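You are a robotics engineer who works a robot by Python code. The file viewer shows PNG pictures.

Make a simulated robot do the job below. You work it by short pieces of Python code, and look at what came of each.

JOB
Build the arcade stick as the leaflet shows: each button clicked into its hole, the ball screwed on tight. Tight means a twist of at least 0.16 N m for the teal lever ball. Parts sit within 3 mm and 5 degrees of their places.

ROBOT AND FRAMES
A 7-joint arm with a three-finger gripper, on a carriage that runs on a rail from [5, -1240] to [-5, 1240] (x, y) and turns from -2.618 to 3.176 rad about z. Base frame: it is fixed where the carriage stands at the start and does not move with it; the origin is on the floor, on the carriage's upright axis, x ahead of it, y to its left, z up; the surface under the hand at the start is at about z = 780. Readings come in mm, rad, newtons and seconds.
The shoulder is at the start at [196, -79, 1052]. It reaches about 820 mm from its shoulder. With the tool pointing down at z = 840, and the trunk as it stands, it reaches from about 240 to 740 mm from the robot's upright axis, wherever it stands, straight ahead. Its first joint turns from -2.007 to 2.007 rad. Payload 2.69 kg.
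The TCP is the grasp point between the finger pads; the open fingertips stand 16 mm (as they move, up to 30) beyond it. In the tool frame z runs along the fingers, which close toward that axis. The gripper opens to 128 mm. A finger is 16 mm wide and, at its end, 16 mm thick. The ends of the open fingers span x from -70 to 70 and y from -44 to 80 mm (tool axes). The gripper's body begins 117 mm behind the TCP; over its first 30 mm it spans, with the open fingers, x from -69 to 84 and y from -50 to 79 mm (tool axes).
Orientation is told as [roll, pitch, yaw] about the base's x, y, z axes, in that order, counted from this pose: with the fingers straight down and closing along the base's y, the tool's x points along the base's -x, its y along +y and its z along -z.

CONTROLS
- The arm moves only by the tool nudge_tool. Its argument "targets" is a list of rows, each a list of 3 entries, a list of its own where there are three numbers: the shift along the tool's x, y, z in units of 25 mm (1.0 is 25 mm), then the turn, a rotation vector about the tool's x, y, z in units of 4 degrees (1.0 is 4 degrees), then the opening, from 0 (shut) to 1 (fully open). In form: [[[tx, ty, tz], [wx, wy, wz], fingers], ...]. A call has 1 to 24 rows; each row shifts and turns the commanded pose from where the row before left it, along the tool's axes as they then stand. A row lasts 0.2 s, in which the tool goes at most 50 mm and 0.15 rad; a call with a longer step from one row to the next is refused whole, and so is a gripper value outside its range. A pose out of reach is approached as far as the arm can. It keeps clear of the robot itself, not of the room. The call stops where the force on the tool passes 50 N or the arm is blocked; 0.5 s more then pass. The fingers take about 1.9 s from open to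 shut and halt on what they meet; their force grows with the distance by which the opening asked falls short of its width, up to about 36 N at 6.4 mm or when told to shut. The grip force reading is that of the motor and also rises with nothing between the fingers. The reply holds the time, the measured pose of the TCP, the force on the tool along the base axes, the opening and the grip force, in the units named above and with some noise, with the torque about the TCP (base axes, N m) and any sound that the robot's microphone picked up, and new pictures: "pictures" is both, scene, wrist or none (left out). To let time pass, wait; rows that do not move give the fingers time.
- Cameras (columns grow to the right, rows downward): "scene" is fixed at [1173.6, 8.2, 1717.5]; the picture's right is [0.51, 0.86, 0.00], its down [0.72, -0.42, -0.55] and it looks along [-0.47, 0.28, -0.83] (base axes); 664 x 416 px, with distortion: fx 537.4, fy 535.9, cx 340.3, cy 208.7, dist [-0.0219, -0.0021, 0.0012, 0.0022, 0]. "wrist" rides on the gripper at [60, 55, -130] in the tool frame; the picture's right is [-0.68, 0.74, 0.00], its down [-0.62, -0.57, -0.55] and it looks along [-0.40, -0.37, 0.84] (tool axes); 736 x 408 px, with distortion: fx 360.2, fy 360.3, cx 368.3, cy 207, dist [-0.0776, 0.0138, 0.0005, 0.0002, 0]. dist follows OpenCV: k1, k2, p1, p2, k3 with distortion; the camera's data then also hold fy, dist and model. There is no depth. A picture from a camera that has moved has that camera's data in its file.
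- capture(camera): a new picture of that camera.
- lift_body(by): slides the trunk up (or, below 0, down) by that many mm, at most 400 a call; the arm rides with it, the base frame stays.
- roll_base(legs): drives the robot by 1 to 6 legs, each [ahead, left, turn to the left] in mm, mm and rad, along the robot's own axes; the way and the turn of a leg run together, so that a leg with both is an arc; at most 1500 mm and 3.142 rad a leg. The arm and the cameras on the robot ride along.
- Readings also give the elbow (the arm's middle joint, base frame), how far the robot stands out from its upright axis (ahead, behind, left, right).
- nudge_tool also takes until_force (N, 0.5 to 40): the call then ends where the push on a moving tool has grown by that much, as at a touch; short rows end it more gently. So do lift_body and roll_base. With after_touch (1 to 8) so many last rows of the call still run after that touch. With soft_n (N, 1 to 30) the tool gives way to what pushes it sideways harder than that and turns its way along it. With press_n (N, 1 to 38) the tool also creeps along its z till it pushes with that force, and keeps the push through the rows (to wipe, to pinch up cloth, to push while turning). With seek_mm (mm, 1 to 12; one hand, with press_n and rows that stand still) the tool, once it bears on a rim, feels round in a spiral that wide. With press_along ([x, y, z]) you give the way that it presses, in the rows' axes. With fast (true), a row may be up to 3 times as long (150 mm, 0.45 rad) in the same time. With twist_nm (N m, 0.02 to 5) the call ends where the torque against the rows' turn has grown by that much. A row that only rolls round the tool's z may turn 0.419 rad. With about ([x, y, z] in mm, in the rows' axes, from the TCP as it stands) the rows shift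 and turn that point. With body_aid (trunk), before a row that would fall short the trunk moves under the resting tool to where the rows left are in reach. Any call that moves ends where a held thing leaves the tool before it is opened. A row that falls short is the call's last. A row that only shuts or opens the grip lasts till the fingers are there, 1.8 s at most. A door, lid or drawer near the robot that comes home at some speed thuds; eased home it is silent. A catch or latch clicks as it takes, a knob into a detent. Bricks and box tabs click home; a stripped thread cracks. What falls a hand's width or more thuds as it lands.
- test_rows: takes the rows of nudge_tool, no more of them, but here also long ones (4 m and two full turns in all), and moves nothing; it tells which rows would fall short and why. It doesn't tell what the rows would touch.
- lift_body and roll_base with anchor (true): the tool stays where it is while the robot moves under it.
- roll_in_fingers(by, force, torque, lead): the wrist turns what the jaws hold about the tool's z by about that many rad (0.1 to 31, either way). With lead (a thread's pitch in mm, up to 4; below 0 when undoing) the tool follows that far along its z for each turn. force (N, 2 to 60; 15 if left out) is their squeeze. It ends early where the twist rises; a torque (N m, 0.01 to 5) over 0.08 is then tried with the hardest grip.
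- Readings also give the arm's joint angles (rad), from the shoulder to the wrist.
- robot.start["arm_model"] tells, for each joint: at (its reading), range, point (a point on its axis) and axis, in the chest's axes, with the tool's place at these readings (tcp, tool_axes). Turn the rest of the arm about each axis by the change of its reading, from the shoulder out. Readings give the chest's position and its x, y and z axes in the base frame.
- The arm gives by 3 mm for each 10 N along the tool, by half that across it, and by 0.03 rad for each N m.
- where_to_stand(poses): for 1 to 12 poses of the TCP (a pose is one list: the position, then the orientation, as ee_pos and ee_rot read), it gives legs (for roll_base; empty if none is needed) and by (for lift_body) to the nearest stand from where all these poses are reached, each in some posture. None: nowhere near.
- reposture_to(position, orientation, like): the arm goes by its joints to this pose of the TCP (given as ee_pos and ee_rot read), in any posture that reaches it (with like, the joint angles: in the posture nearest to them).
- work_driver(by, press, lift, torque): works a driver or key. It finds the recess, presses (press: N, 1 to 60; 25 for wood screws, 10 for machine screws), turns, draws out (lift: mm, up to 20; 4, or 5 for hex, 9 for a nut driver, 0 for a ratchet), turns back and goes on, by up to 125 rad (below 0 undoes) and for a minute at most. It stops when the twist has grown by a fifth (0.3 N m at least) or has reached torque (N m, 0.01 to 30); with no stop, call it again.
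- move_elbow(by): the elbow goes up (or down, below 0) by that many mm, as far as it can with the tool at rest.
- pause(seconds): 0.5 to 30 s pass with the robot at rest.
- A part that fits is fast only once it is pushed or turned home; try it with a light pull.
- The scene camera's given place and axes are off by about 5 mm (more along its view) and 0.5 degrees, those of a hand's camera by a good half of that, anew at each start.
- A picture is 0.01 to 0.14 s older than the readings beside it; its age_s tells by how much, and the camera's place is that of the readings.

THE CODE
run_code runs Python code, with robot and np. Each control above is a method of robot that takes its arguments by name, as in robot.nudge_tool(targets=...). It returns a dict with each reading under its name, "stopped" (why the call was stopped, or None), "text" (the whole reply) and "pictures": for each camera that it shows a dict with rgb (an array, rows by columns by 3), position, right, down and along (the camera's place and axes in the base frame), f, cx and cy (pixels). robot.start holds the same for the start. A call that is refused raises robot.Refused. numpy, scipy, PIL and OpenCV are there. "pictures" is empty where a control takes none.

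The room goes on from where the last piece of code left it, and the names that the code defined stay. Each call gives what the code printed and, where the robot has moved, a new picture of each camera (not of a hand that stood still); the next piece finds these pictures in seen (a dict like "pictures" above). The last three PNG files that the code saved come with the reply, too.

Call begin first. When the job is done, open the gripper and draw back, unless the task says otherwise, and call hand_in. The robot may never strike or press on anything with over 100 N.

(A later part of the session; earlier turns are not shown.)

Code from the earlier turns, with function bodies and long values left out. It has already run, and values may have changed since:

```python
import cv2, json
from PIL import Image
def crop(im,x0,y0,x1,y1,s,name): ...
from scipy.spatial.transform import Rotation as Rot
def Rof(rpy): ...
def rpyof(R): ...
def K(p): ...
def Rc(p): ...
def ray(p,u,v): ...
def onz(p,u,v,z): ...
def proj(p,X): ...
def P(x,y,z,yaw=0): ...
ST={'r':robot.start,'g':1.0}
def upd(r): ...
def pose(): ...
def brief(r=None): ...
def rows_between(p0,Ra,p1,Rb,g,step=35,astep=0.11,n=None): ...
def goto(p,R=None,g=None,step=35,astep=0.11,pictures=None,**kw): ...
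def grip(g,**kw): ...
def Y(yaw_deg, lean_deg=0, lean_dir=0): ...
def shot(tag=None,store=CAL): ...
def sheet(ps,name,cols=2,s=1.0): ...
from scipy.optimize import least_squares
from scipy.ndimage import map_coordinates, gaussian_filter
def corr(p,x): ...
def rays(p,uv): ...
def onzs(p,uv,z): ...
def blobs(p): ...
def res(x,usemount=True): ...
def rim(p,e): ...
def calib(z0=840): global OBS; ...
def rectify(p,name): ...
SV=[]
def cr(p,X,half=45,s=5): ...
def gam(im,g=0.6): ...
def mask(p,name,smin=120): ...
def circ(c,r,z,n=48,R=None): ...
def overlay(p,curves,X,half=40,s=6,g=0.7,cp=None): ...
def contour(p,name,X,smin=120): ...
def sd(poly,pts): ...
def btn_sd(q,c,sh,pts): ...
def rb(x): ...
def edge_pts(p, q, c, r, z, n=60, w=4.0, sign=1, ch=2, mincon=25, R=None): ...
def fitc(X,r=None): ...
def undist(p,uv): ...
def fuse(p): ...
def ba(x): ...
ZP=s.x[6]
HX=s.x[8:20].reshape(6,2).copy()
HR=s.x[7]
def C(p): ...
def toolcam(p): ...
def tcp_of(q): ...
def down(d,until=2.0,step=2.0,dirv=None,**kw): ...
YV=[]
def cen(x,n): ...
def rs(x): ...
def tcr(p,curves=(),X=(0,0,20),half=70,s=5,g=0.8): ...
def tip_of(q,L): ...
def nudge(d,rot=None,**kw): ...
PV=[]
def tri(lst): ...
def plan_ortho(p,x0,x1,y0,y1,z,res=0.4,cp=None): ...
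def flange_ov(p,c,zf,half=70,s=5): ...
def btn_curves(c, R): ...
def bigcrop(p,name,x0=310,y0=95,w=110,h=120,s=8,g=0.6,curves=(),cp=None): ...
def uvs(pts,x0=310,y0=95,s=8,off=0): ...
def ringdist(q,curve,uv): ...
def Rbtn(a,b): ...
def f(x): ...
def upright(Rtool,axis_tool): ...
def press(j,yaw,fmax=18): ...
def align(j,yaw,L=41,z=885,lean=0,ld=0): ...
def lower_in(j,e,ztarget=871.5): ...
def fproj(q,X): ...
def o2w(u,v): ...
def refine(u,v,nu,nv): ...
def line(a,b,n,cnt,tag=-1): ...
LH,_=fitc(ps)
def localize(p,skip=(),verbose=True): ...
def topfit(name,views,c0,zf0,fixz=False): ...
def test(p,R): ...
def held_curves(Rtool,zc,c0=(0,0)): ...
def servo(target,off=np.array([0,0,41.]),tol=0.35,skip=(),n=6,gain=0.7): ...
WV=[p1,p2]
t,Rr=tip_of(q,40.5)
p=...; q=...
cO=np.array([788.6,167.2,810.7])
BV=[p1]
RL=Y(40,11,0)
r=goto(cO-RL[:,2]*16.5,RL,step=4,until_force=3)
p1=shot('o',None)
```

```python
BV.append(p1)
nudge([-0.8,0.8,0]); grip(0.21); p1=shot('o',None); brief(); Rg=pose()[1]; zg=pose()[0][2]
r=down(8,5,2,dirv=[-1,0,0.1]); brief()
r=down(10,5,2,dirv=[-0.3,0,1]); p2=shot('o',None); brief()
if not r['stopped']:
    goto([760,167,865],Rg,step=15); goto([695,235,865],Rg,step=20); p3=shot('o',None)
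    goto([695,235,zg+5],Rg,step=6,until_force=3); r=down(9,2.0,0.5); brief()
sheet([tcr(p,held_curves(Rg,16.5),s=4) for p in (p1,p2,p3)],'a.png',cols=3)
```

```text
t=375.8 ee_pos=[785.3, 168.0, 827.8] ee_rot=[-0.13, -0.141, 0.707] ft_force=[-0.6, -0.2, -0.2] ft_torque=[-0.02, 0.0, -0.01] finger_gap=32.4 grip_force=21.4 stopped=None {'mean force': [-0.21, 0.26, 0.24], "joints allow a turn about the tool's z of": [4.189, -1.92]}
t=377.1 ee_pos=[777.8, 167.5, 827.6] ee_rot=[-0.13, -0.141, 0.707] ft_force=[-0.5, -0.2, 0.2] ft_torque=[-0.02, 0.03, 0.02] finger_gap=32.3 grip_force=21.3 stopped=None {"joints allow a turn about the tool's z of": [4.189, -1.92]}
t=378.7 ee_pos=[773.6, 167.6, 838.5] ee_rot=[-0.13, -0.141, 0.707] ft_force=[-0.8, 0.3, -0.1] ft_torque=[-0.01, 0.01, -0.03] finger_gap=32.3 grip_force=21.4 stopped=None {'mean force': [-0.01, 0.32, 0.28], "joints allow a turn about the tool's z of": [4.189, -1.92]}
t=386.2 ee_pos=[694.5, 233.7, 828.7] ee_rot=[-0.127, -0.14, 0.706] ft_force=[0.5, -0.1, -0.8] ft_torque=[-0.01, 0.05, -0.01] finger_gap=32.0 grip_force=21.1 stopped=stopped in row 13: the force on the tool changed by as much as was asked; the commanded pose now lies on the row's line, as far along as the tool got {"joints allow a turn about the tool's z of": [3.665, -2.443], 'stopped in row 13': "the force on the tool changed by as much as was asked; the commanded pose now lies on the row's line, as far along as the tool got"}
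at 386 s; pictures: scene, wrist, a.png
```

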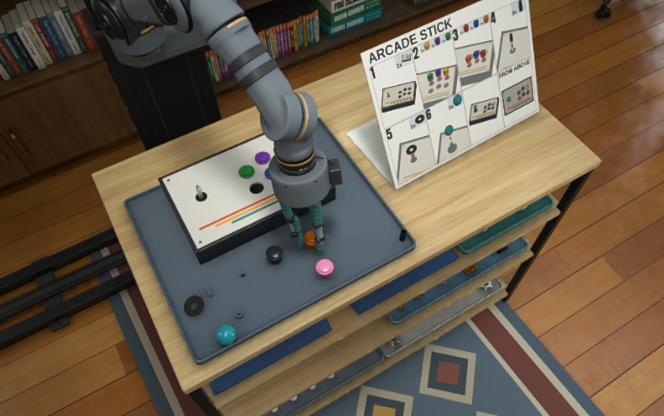

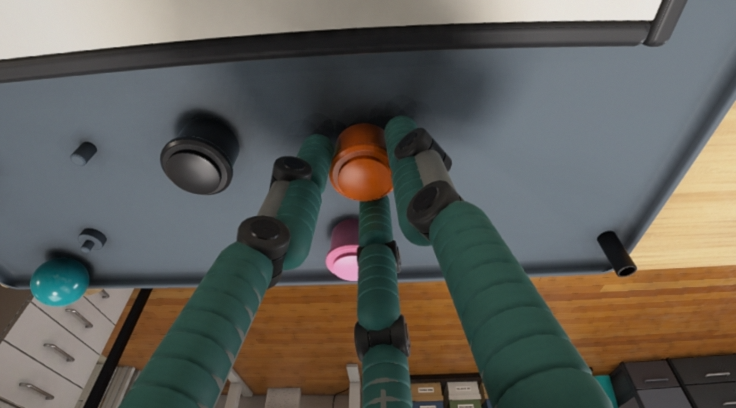

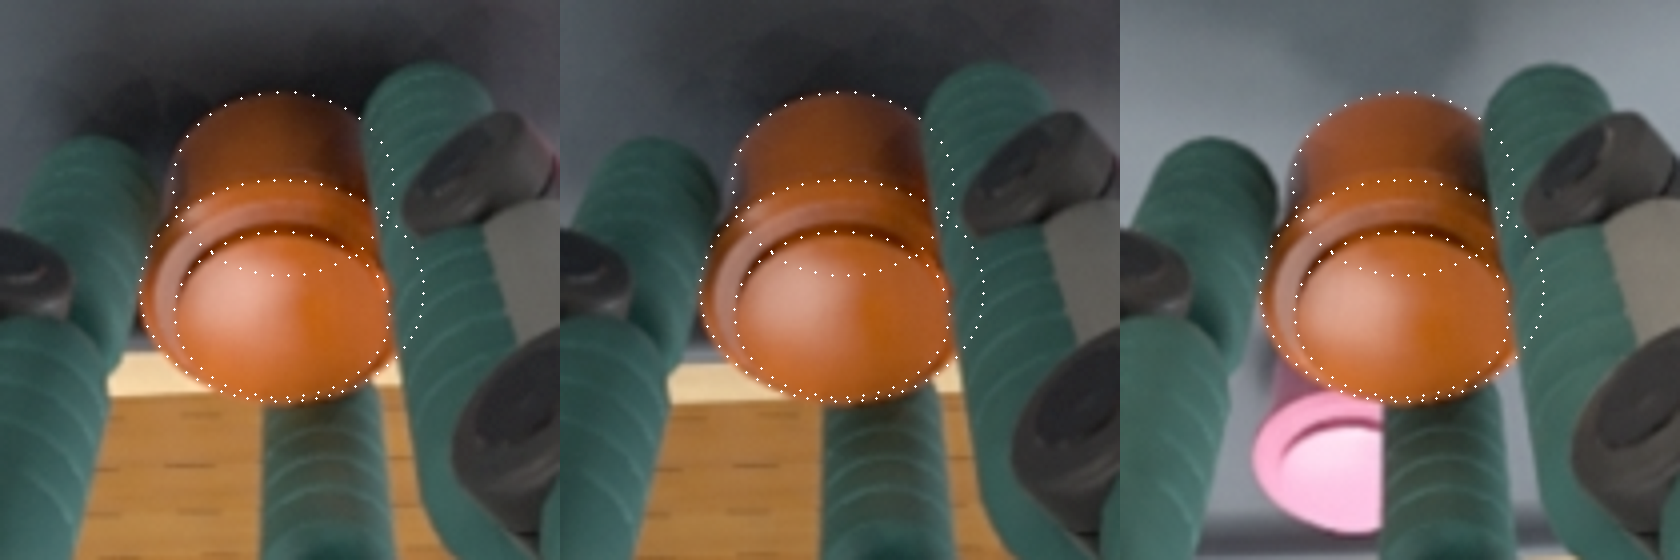

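```python
cO2=pose()[0]+Rg[:,2]*16.5; print(cO2)
grip(0.38); goto(pose()[0]-Rg[:,2]*35,Rg,step=10); goto([cO2[0],cO2[1],862],Y(55)); p1=shot('o',None)
r=goto([cO2[0],cO2[1],828],Y(55),step=4,until_force=3); p2=shot('o',None); brief()
sheet([flange_ov(p1,cO2[:2],810.5),tcr(p2,held_curves(Y(55),17.5))],'a.png')
```

```text
[697.63751455 233.56719602 812.50159373]
t=392.1 ee_pos=[697.6, 231.4, 828.3] ee_rot=[0.005, 0.001, 0.966] ft_force=[0.7, -0.6, -0.7] ft_torque=[-0.01, 0.0, 0.02] finger_gap=48.5 grip_force=0.0 stopped=None {'mean force': [-0.36, -0.72, -0.03], "joints allow a turn about the tool's z of": [4.189, -1.745]}
at 392 s; pictures: scene, wrist, a.png
```

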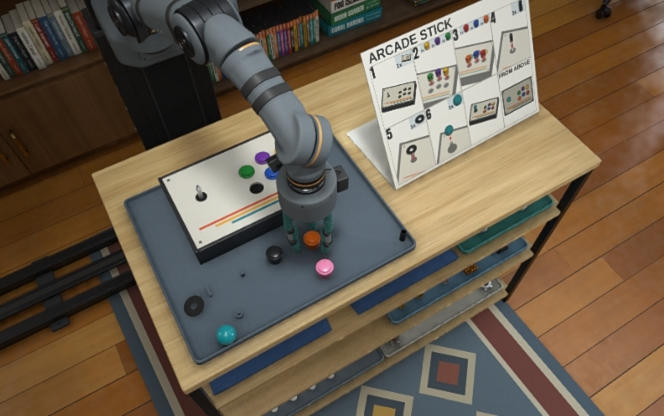

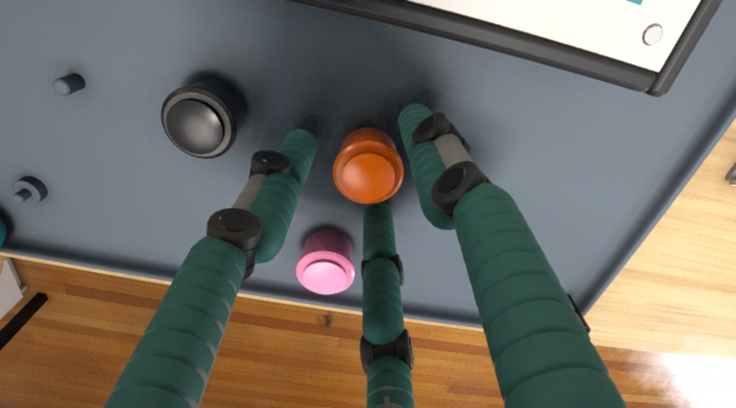

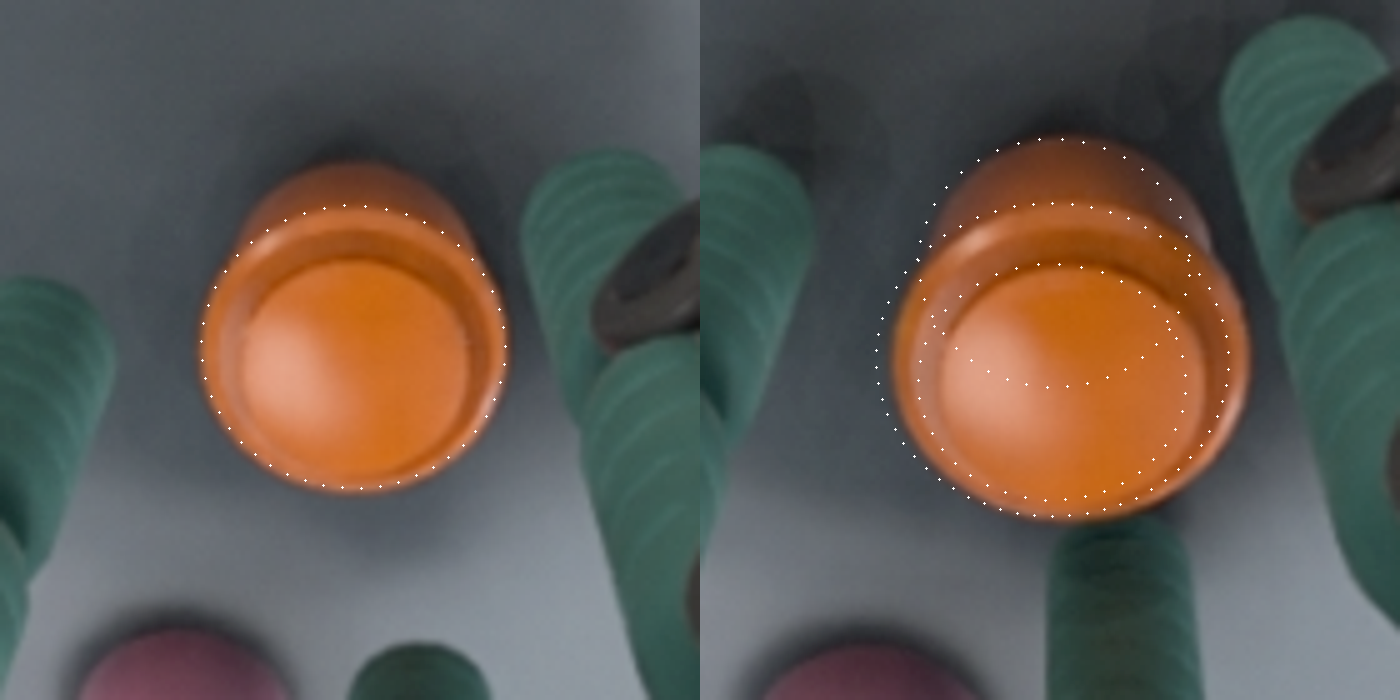

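```python
nudge([0,1.7,0]); grip(0.21); brief(); r=down(10,6,2,dirv=[0,0,1]); brief()
goto([697,233,905],Y(55),step=15); p1=shot('b',None)
goto([*HX[3],905],Y(55)); p2=shot('b',None)
r=goto([*HX[3],884],Y(55),step=4,until_force=3)
p,q,b=servo(HX[3],np.array([0,0,40.5]),tol=0.6,skip=(3,),n=4)
sheet([tcr(p1,held_curves(Y(55),17.5)),overlay(p,[circ(HX[3],HR,ZP)],[*HX[3],ZP],70,5,.8,cp=q)],'a.png')
```

```text
t=393.7 ee_pos=[697.6, 233.6, 829.0] ee_rot=[0.0, 0.001, 0.966] ft_force=[-0.4, 0.0, -0.4] ft_torque=[-0.02, 0.01, 0.0] finger_gap=32.1 grip_force=21.2 stopped=None {'mean force': [-0.2, 0.45, 0.41], "joints allow a turn about the tool's z of": [4.189, -1.745]}
t=395.1 ee_pos=[697.6, 235.2, 838.3] ee_rot=[0.0, 0.001, 0.966] ft_force=[-0.4, 0.5, -0.6] ft_torque=[-0.04, -0.02, -0.02] finger_gap=32.1 grip_force=21.1 stopped=None {"joints allow a turn about the tool's z of": [4.189, -1.745]}
  at [549.87 188.09 843.51] err [-3.28  0.84] [-0.003  0.001 -1.   ]
  at [552.31 187.89 843.57] err [-0.84  0.64] [-0.0021  0.0012 -1.    ]
  at [553.2  187.43 843.53] err [0.05 0.17] [-0.0023  0.0009 -1.    ]
at 402 s; pictures: scene, wrist, a.png
```

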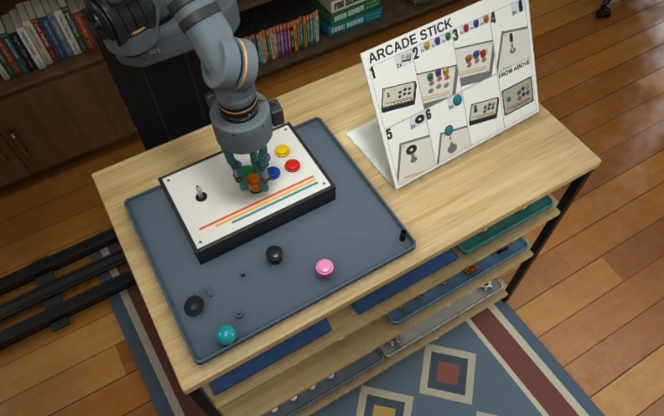

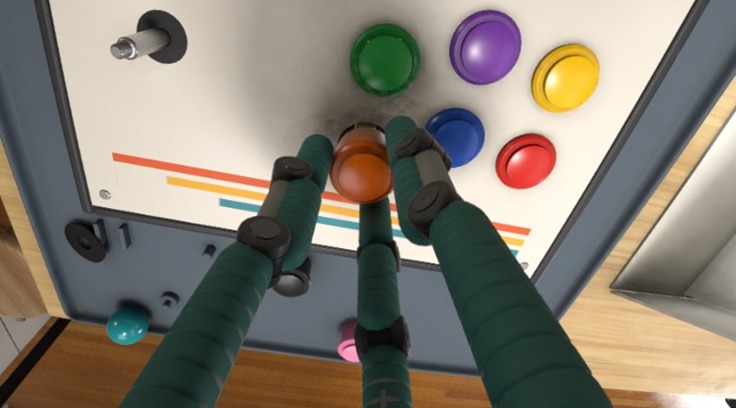

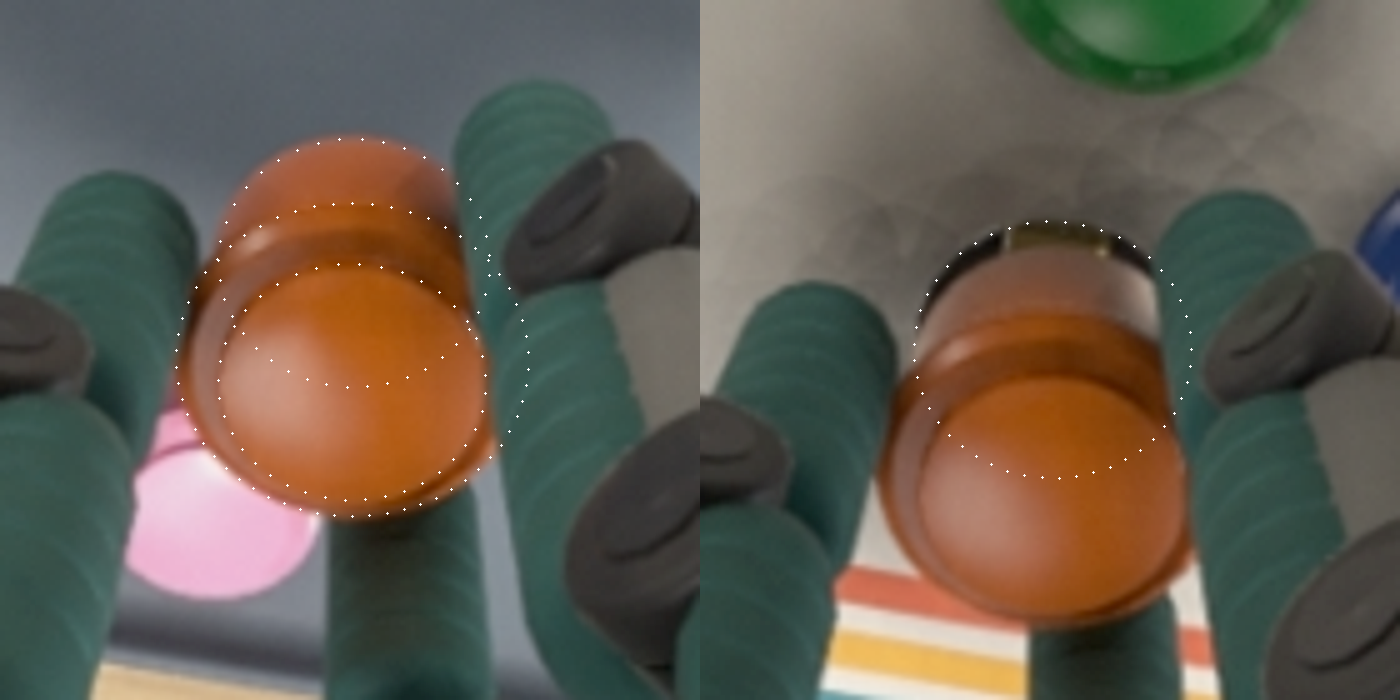

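```python
r=down(12,7.0,1.0); brief()
p=shot('s',None); q,_=localize(p,skip=(3,)); t,Rr=tip_of(q,40.5); print(t-[*HX[3],ZP]); brief()
if t[2]-ZP<-5:
    grip(0.30); nudge([0,0,22]); 
    print(press(3,55)); FREE=[]
    goto([540,200,925],Y(42),g=0.7); p=shot('r',None); q,_=localize(p)
    Image.fromarray(overlay(p,[circ(HX[j],16.6,ZP+1.5) for j in range(6)],[*HX[4],ZP],120,4,0.8,cp=q)).save('b.png')
    LV=[]
    for pos,yaw in [([520,95,925],100),([500,85,925],42),([520,100,925],-45),([540,85,925],-135),([520,140,915],-50)]:
        goto(pos,Y(yaw),g=0.8); shot('lever',LV)
    QL=[localize(p)[0] for p in LV]
    sheet([overlay(p,[],[*LH[:2],860],50,5,0.8,cp=q) for p,q in zip(LV,QL)],'a.png',cols=3)
```

```text
t=404.9 ee_pos=[552.8, 188.0, 872.5] ee_rot=[0.002, -0.002, 0.963] ft_force=[2.5, 0.3, 1.2] ft_torque=[-0.03, -0.04, 0.01] finger_gap=32.4 grip_force=20.9 stopped=None {"joints allow a turn about the tool's z of": [4.189, -2.094]}
edges 250 mad px 0.11 corr [-0.1867 -0.0413 -0.1342 -0.0013  0.0008 -0.0004]
[-0.50225694  0.00706814 -6.85979996]
t=405.2 ee_pos=[552.8, 187.8, 872.4] ee_rot=[0.003, -0.002, 0.963] ft_force=[2.5, -0.8, 0.9] ft_torque=[-0.01, -0.09, 0.04] finger_gap=32.4 grip_force=21.2 stopped=None {'mean force': [2.09, 0.63, 0.33], "joints allow a turn about the tool's z of": [4.189, -2.094]}
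touch [554.0, 187.6, 874.9] [-0.8, 0.9, -0.1] snap
   874.9 [-0.2, -0.9, 3.2] None
   874.8 [0.3, -1.1, 4.6] None
   874.8 [-1.4, -0.1, 7.7] None
   874.7 [-1.1, -0.4, 9.9] None
   874.7 [0.2, 0.7, 13.8] None
   874.7 [0.5, 0.0, 14.6] None
   874.7 [0.4, -1.2, 17.3] None
   874.6 [0.4, -1.1, 19.7] None
['snap']
edges 334 mad px 0.1 corr [-0.2091 -0.3569 -0.7502 -0.0015  0.0002 -0.0004]
edges 309 mad px 0.1 corr [-0.1225 -0.0001 -0.3356 -0.0003 -0.      0.    ]
edges 352 mad px 0.1 corr [-0.1493  0.1679 -0.146   0.0007  0.0008  0.    ]
edges 178 mad px 0.11 corr [-0.1729  0.1866 -0.3407  0.0025  0.0012  0.0001]
edges 349 mad px 0.11 corr [ 0.2886  0.2186 -0.0728  0.0001  0.0014  0.001 ]
edges 214 mad px 0.11 corr [-0.0461 -0.0607  1.3292  0.0002  0.0006  0.0002]
at 435 s; pictures: scene, wrist, b.png, a.png
```

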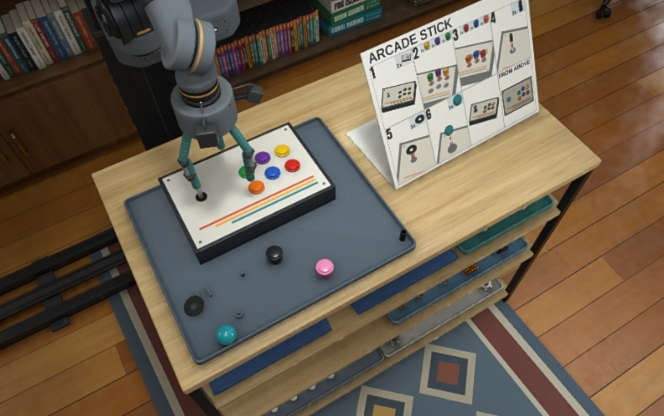

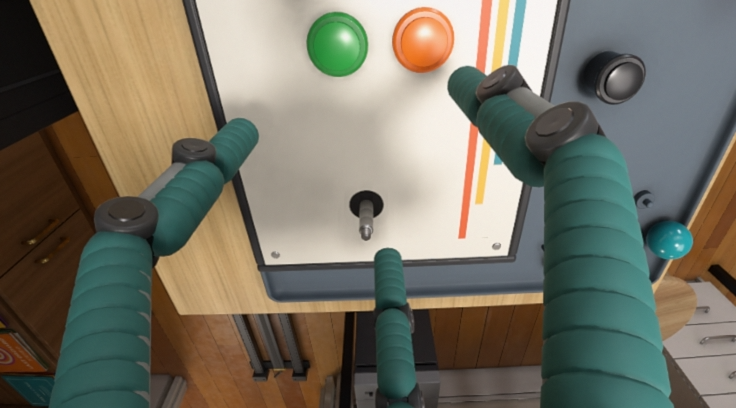

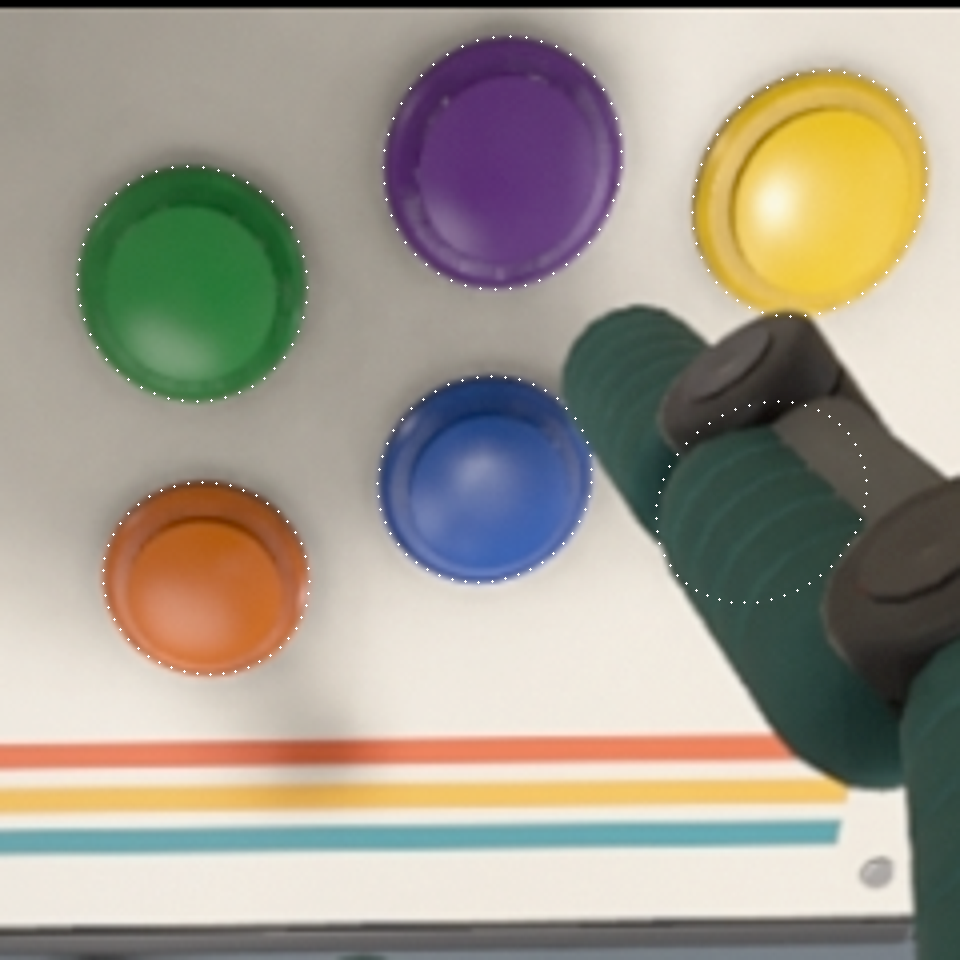

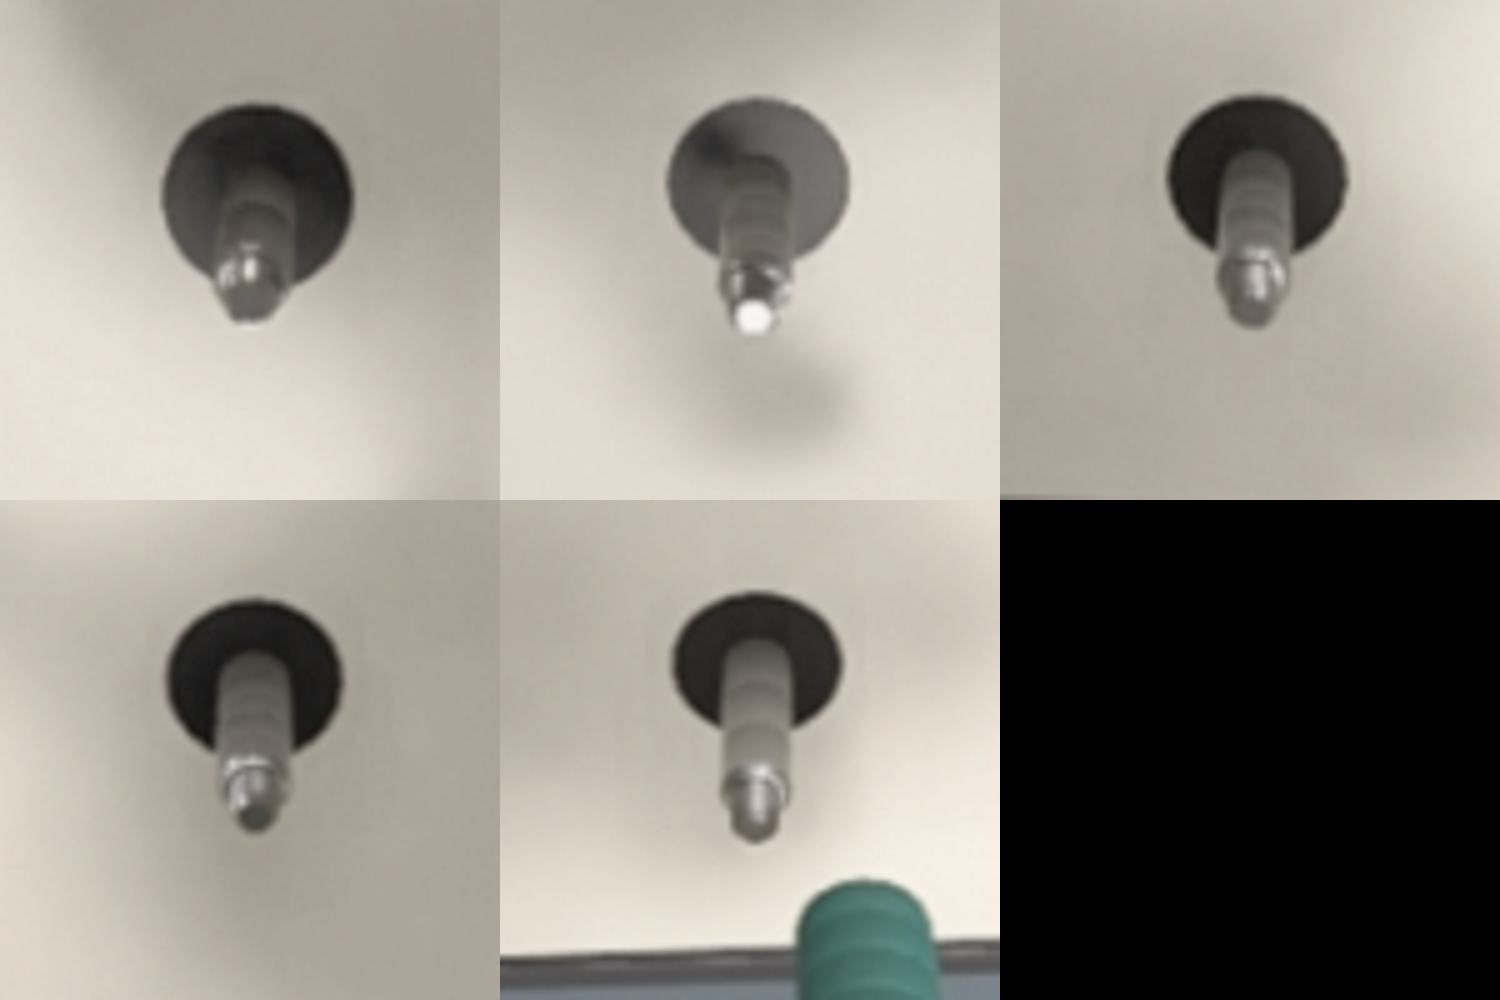

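```python
def back(q,X,half,s,pt,off=(0,0)):
    u,v=proj(q,X)[0]; x0,y0=int(u-half),int(v-half)
    return (pt[0]-off[0]+.5)/s-.5+x0,(pt[1]-off[1]+.5)/s-.5+y0
tips=[(248,303),(753,317),(1253,311),(254,817),(755,829)]; offs=[(0,0),(500,0),(1000,0),(0,500),(500,500)]
LT,e=tri([(q,back(q,[*LH[:2],860],50,5,t,o)) for q,t,o in zip(QL,tips,offs)]); print('tip',LT,e)
def levc(): return [circ(LT[:2],2.2,LT[2],16),circ(LT[:2],3,LT[2]-9,20),circ(LT[:2],4.5,LT[2]-10,24),circ(LT[:2],4.5,ZP,24)]
sheet([overlay(p,levc(),[*LH[:2],865],30,8,0.8,cp=q) for p,q in zip(LV,QL)],'a.png',cols=3)
SLV=[SV[2],SV[3],YV[0],YV[1],YV[2],YV[4],YV[5],PV[0],PV[1]]
sheet([overlay(p,[],[773,390,803],30,8,0.6) for p in SLV],'b.png',cols=3)
```

```text
tip [517.8285926   83.117681   875.06297779] [0.06, 0.07, 0.05, 0.06, 0.12]
at 435 s; pictures: a.png, b.png
```

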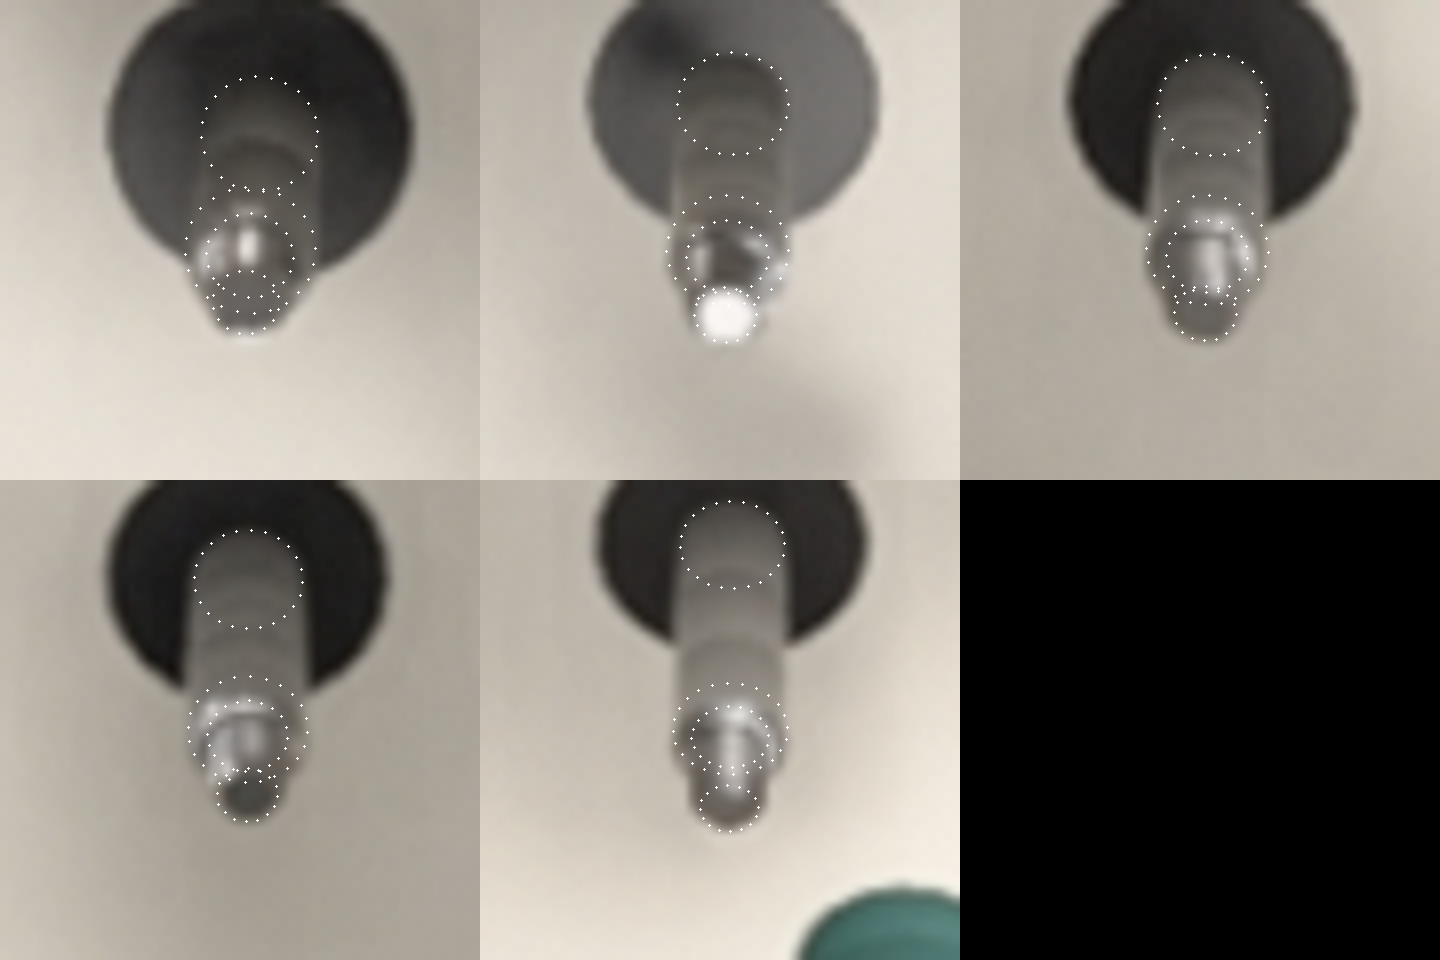

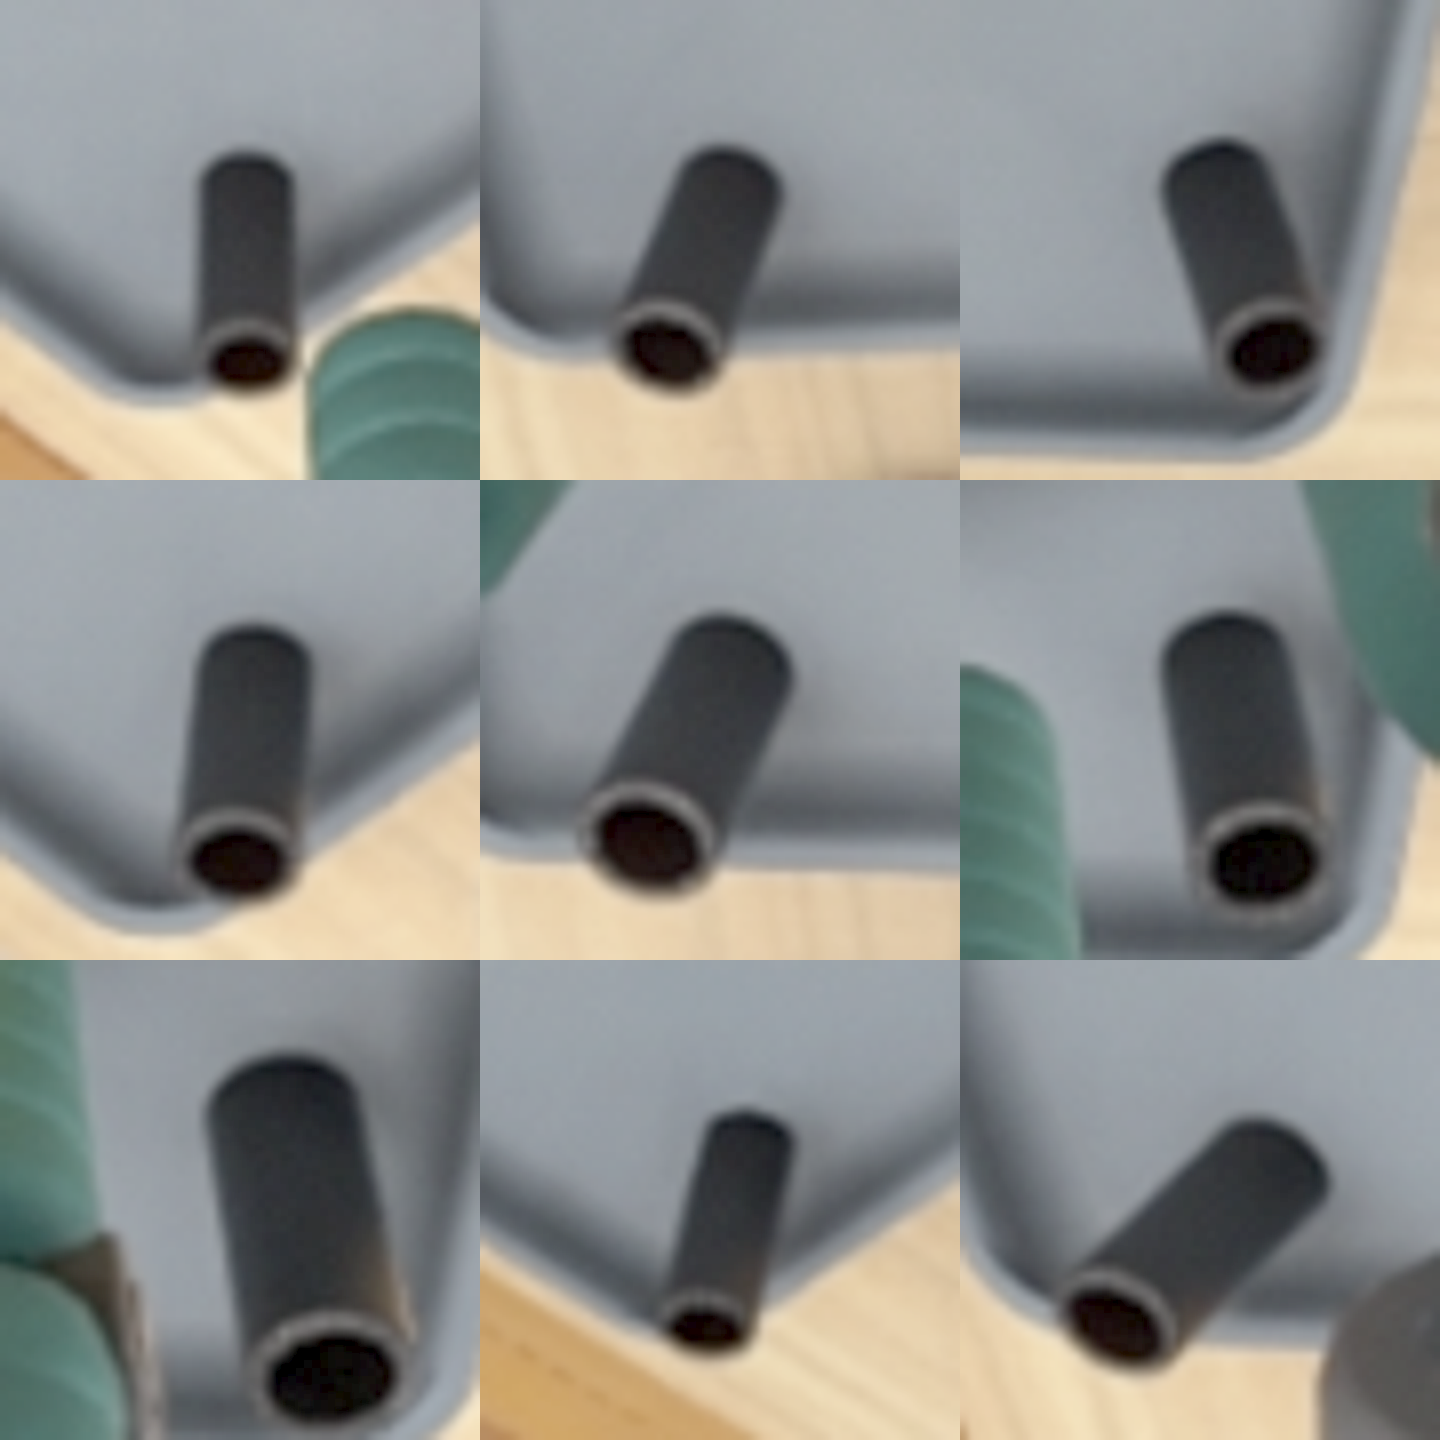

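```python
pts=[(246,357),(668,347),(1273,350),(240,858),(649,839),(1263,862),(332,1375),(708,1324),(1118,1321)]
offs=[(i%3*480,i//3*480) for i in range(9)]
QS=[C(p) for p in SLV]
SLT,e=tri([(q,back(q,[773,390,803],30,8,t,o)) for q,t,o in zip(QS,pts,offs)]); print(SLT,e)
sheet([overlay(p,[circ(SLT[:2],6,SLT[2],24),circ(SLT[:2],4.8,SLT[2],24),circ(SLT[:2],6,788,24)],[773,390,803],30,8,0.6) for p in SLV[3:]],'a.png',cols=3)
# washer outline
def dark_contours(p,X,th=None):
    q=C(p); u,v=proj(q,X)[0]
    if not(40<u<700 and 40<v<370): return None
    im=gaussian_filter(p['rgb'].astype(float),(0.6,0.6,0)); m=((im[...,0]-im[...,2])>-3)&(im.max(-1)<110)
    cs,h=cv2.findContours(m.astype(np.uint8),cv2.RETR_CCOMP,cv2.CHAIN_APPROX_NONE)
    cs=[c for c in cs if cv2.contourArea(c)>300 and np.linalg.norm(c[:,0].mean(0)-[u,v])<20]
    return max(cs,key=cv2.contourArea)[:,0].astype(float) if cs else None
WVs=[SV[0],SV[1],SV[5],SV[6],SV[7]]+WV
wo=[(p,C(p),dark_contours(p,[698,-18,792])) for p in WVs]; wo=[w for w in wo if w[2] is not None]; print(len(wo))
def f(x):
    R=Rot.from_rotvec([x[3],x[4],0]).as_matrix()
    return np.concatenate([ringdist(q,circ(x[:3],x[5],0,90,R),ct[::2])+0.5 for p,q,ct in wo])
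s=least_squares(f,[698,-18,792,0,0,19],loss='cauchy',f_scale=0.7,x_scale=[1,1,1,.05,.05,1]); WX=s.x; print(WX.round(3),np.degrees(WX[3:5]),np.median(abs(s.fun)))
RW=Rot.from_rotvec([WX[3],WX[4],0]).as_matrix()
sheet([overlay(p,[circ(WX[:3],WX[5],0,60,RW),circ(WX[:3],6.5,0,30,RW)],WX[:3],48,5,0.6) for p,q,ct in wo[-6:]],'b.png',cols=3)
```

```text
[777.37491006 394.44093087 814.74947303] [0.42, 0.25, 0.48, 0.25, 0.64, 0.42, 0.64, 0.53, 0.71]
7
[703.964 -19.237 791.664   0.243  -0.014  20.024] [13.9199669  -0.80824113] 0.49614282234266593
at 435 s; pictures: a.png, b.png
```

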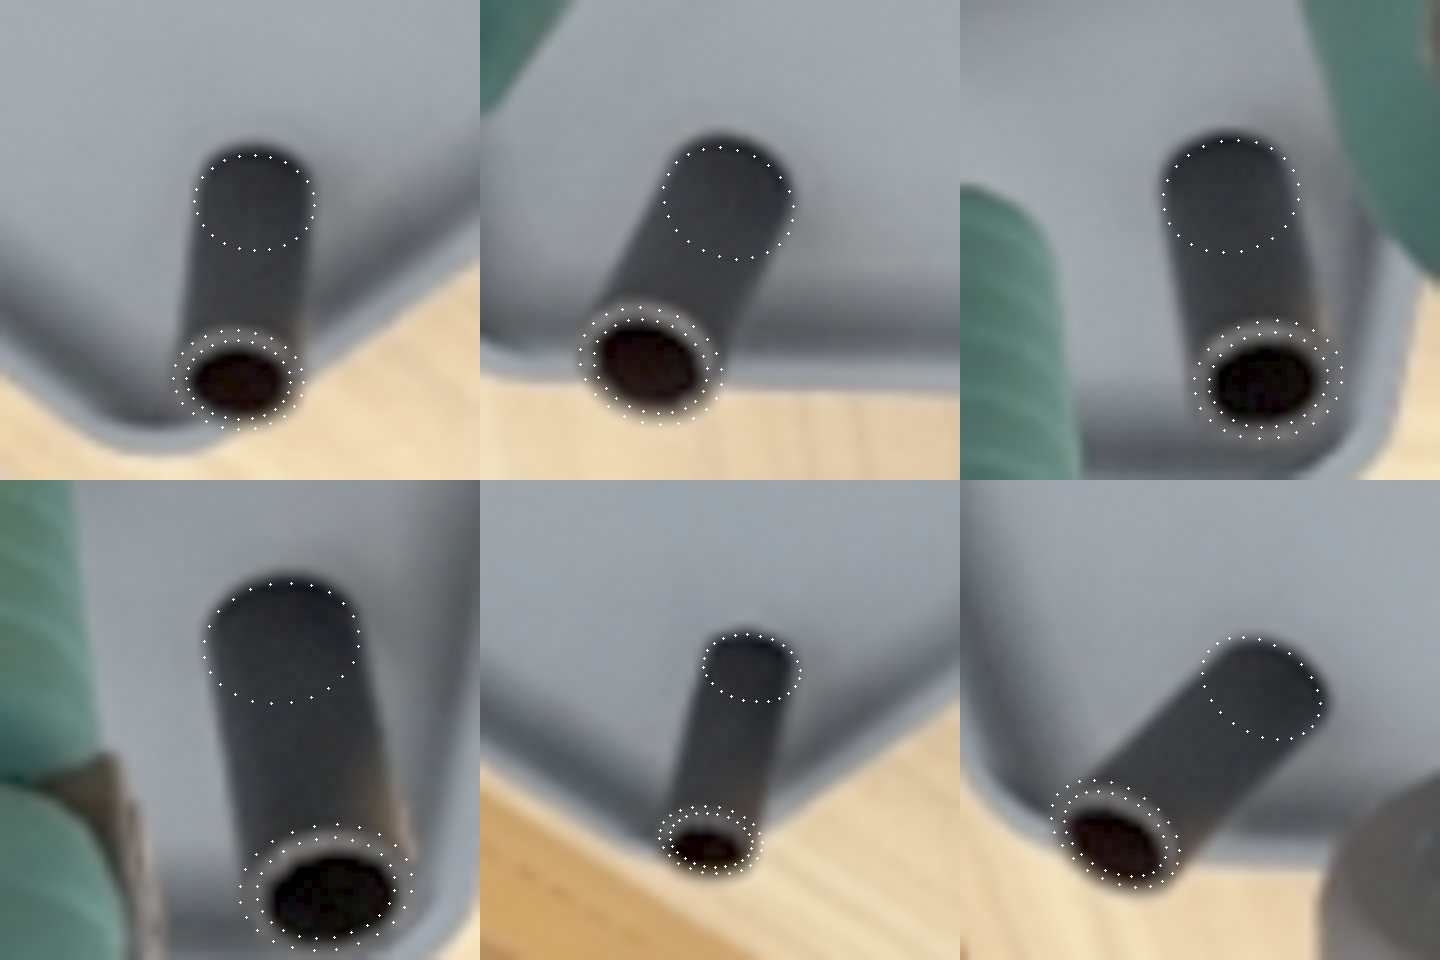

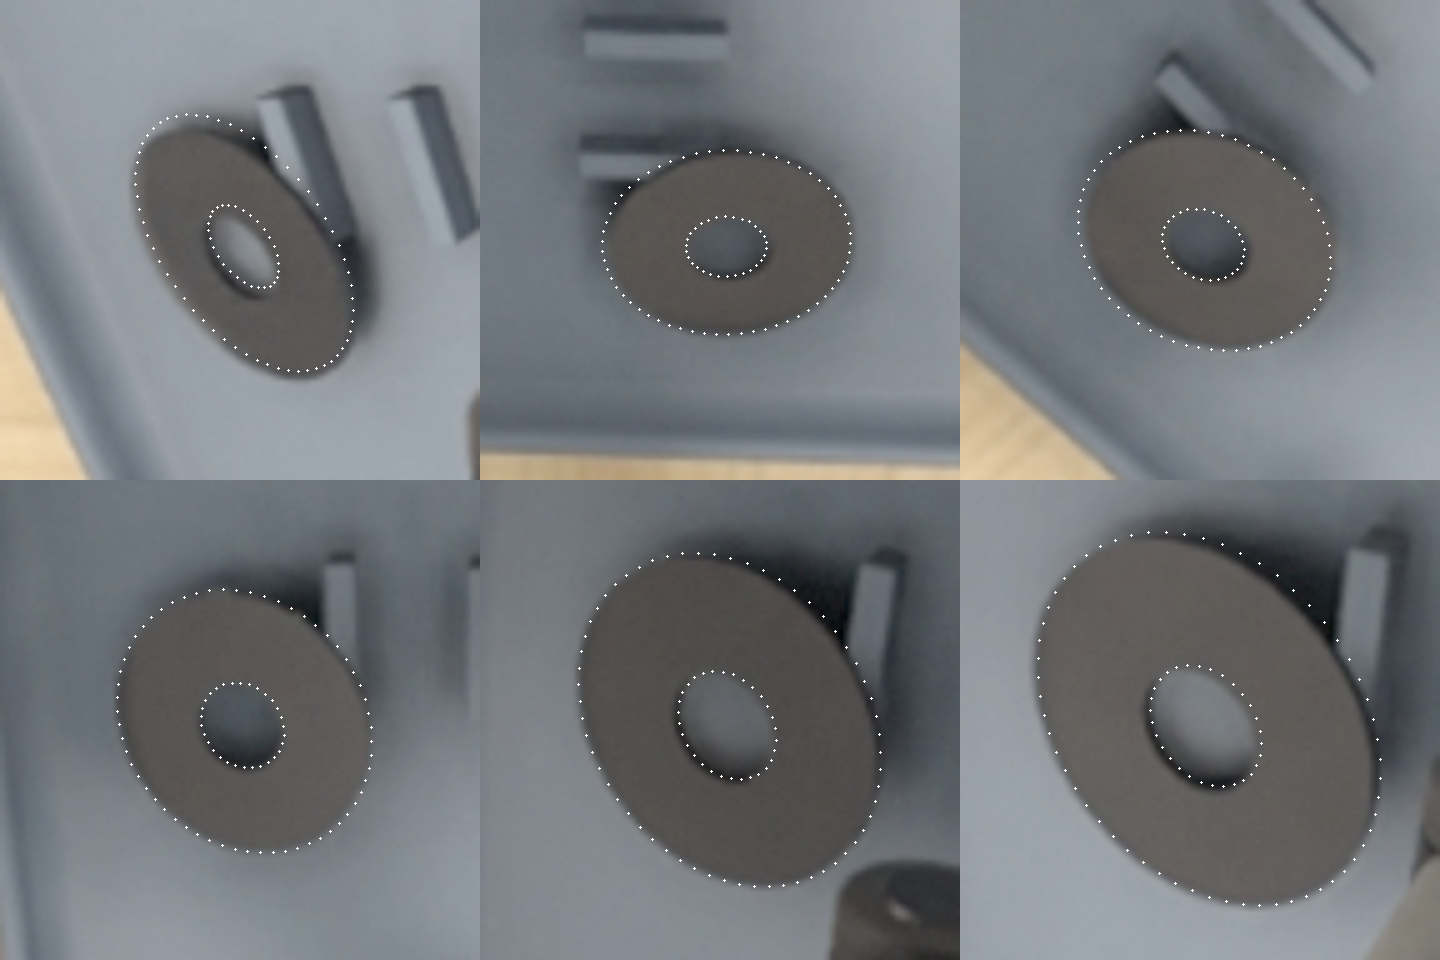

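```python
goto([690,150,925],Y(30),g=0.19)
r=upd(robot.roll_base(legs=[[0,205,0]])); print(r['robot x, y, heading'],r['ee_pos'])
cS=np.array([777.4,394.4,808.0])
for lean in (6.5,7.5,8.5):
    R=Y(32,lean,2); print(lean,test(cS-R[:,2]*23,R)[:90])
RL=Y(32,8.5,2)
goto(cS-RL[:,2]*85,RL); goto(cS-RL[:,2]*48,RL,step=10,until_force=3); p1=shot('sl',None); brief(); print(ST['r']['elbow'])
def slc(c=SLT): return [circ(c[:2],5.75,814.7,24),circ(c[:2],5.75,786.7,24)]
Image.fromarray(overlay(p1,slc(),cS,50,7,0.6)).save('a.png')
```

```text
[-1.5, 372.3, -0.009] [687.7, 355.5, 925.2]
6.5 would fall short: row 8 (row 8: the arm is stretched; short by 10.0 mm and 0.0 rad; no cle
7.5 every row is in reach
8.5 every row is in reach
t=443.2 ee_pos=[771.9, 395.7, 855.3] ee_rot=[-0.074, -0.125, 0.564] ft_force=[0.1, -0.8, 0.0] ft_torque=[0.03, 0.0, 0.02] finger_gap=24.0 grip_force=0.0 stopped=None {'mean force': [0.08, 0.21, -0.43], "joints allow a turn about the tool's z of": [4.014, -2.094]}
[494.6, 377.4, 1130.2]
at 443 s; pictures: scene, wrist, a.png
```

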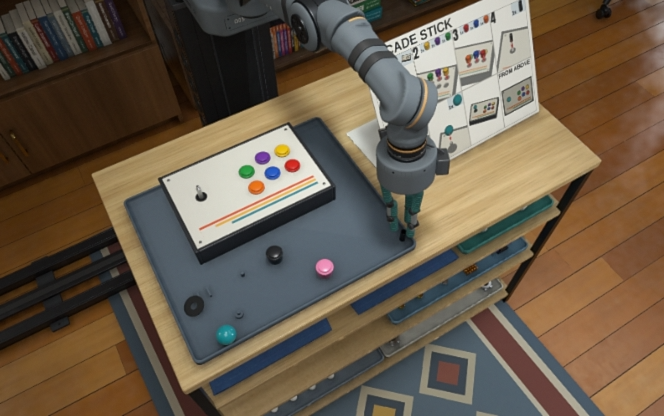

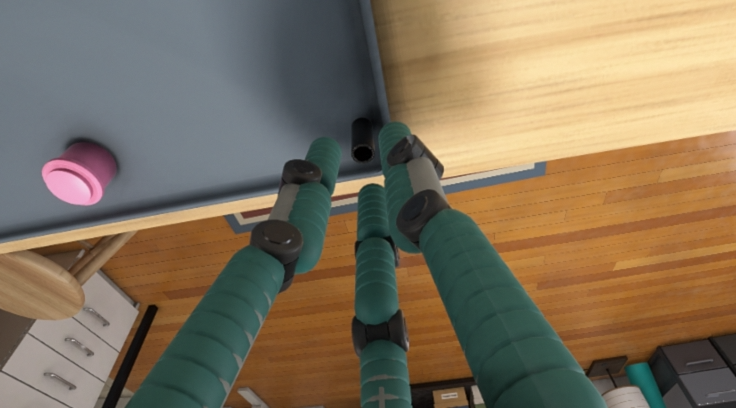

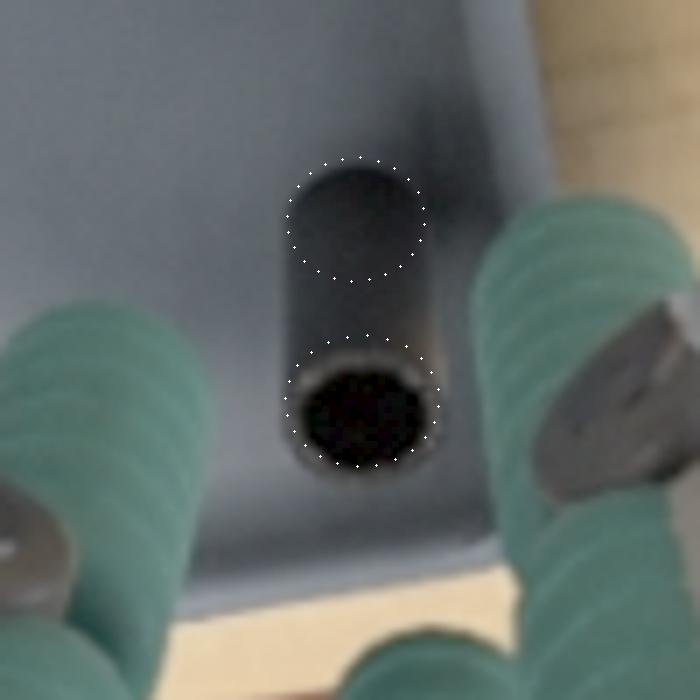

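```python
cS=np.array([778.2,394.6,808.0])
r=goto(cS-RL[:,2]*23,RL,step=3,until_force=2.5); p1=shot('sl',None); brief()
def slh(Rb,zt,c0=(0,0),zm=23):
    # sleeve with axis Rb[:,2] (tool frame) through (c0,zm), top zt above that point
    c=np.array([c0[0],c0[1],zm]); return [circ(c,5.9,zt,24,Rb),circ(c,5.9,zt-28,24,Rb)]
Image.fromarray(tcr(p1,slh(pose()[1].T,6.7),half=50,s=7,g=0.6)).save('a.png')
```

```text
t=445.7 ee_pos=[775.7, 395.6, 831.5] ee_rot=[-0.078, -0.131, 0.564] ft_force=[-0.9, 0.1, 0.3] ft_torque=[0.01, 0.0, -0.02] finger_gap=24.0 grip_force=0.0 stopped=None {'mean force': [0.28, -0.07, -0.02], "joints allow a turn about the tool's z of": [4.014, -2.094]}
at 446 s; pictures: scene, wrist, a.png
```

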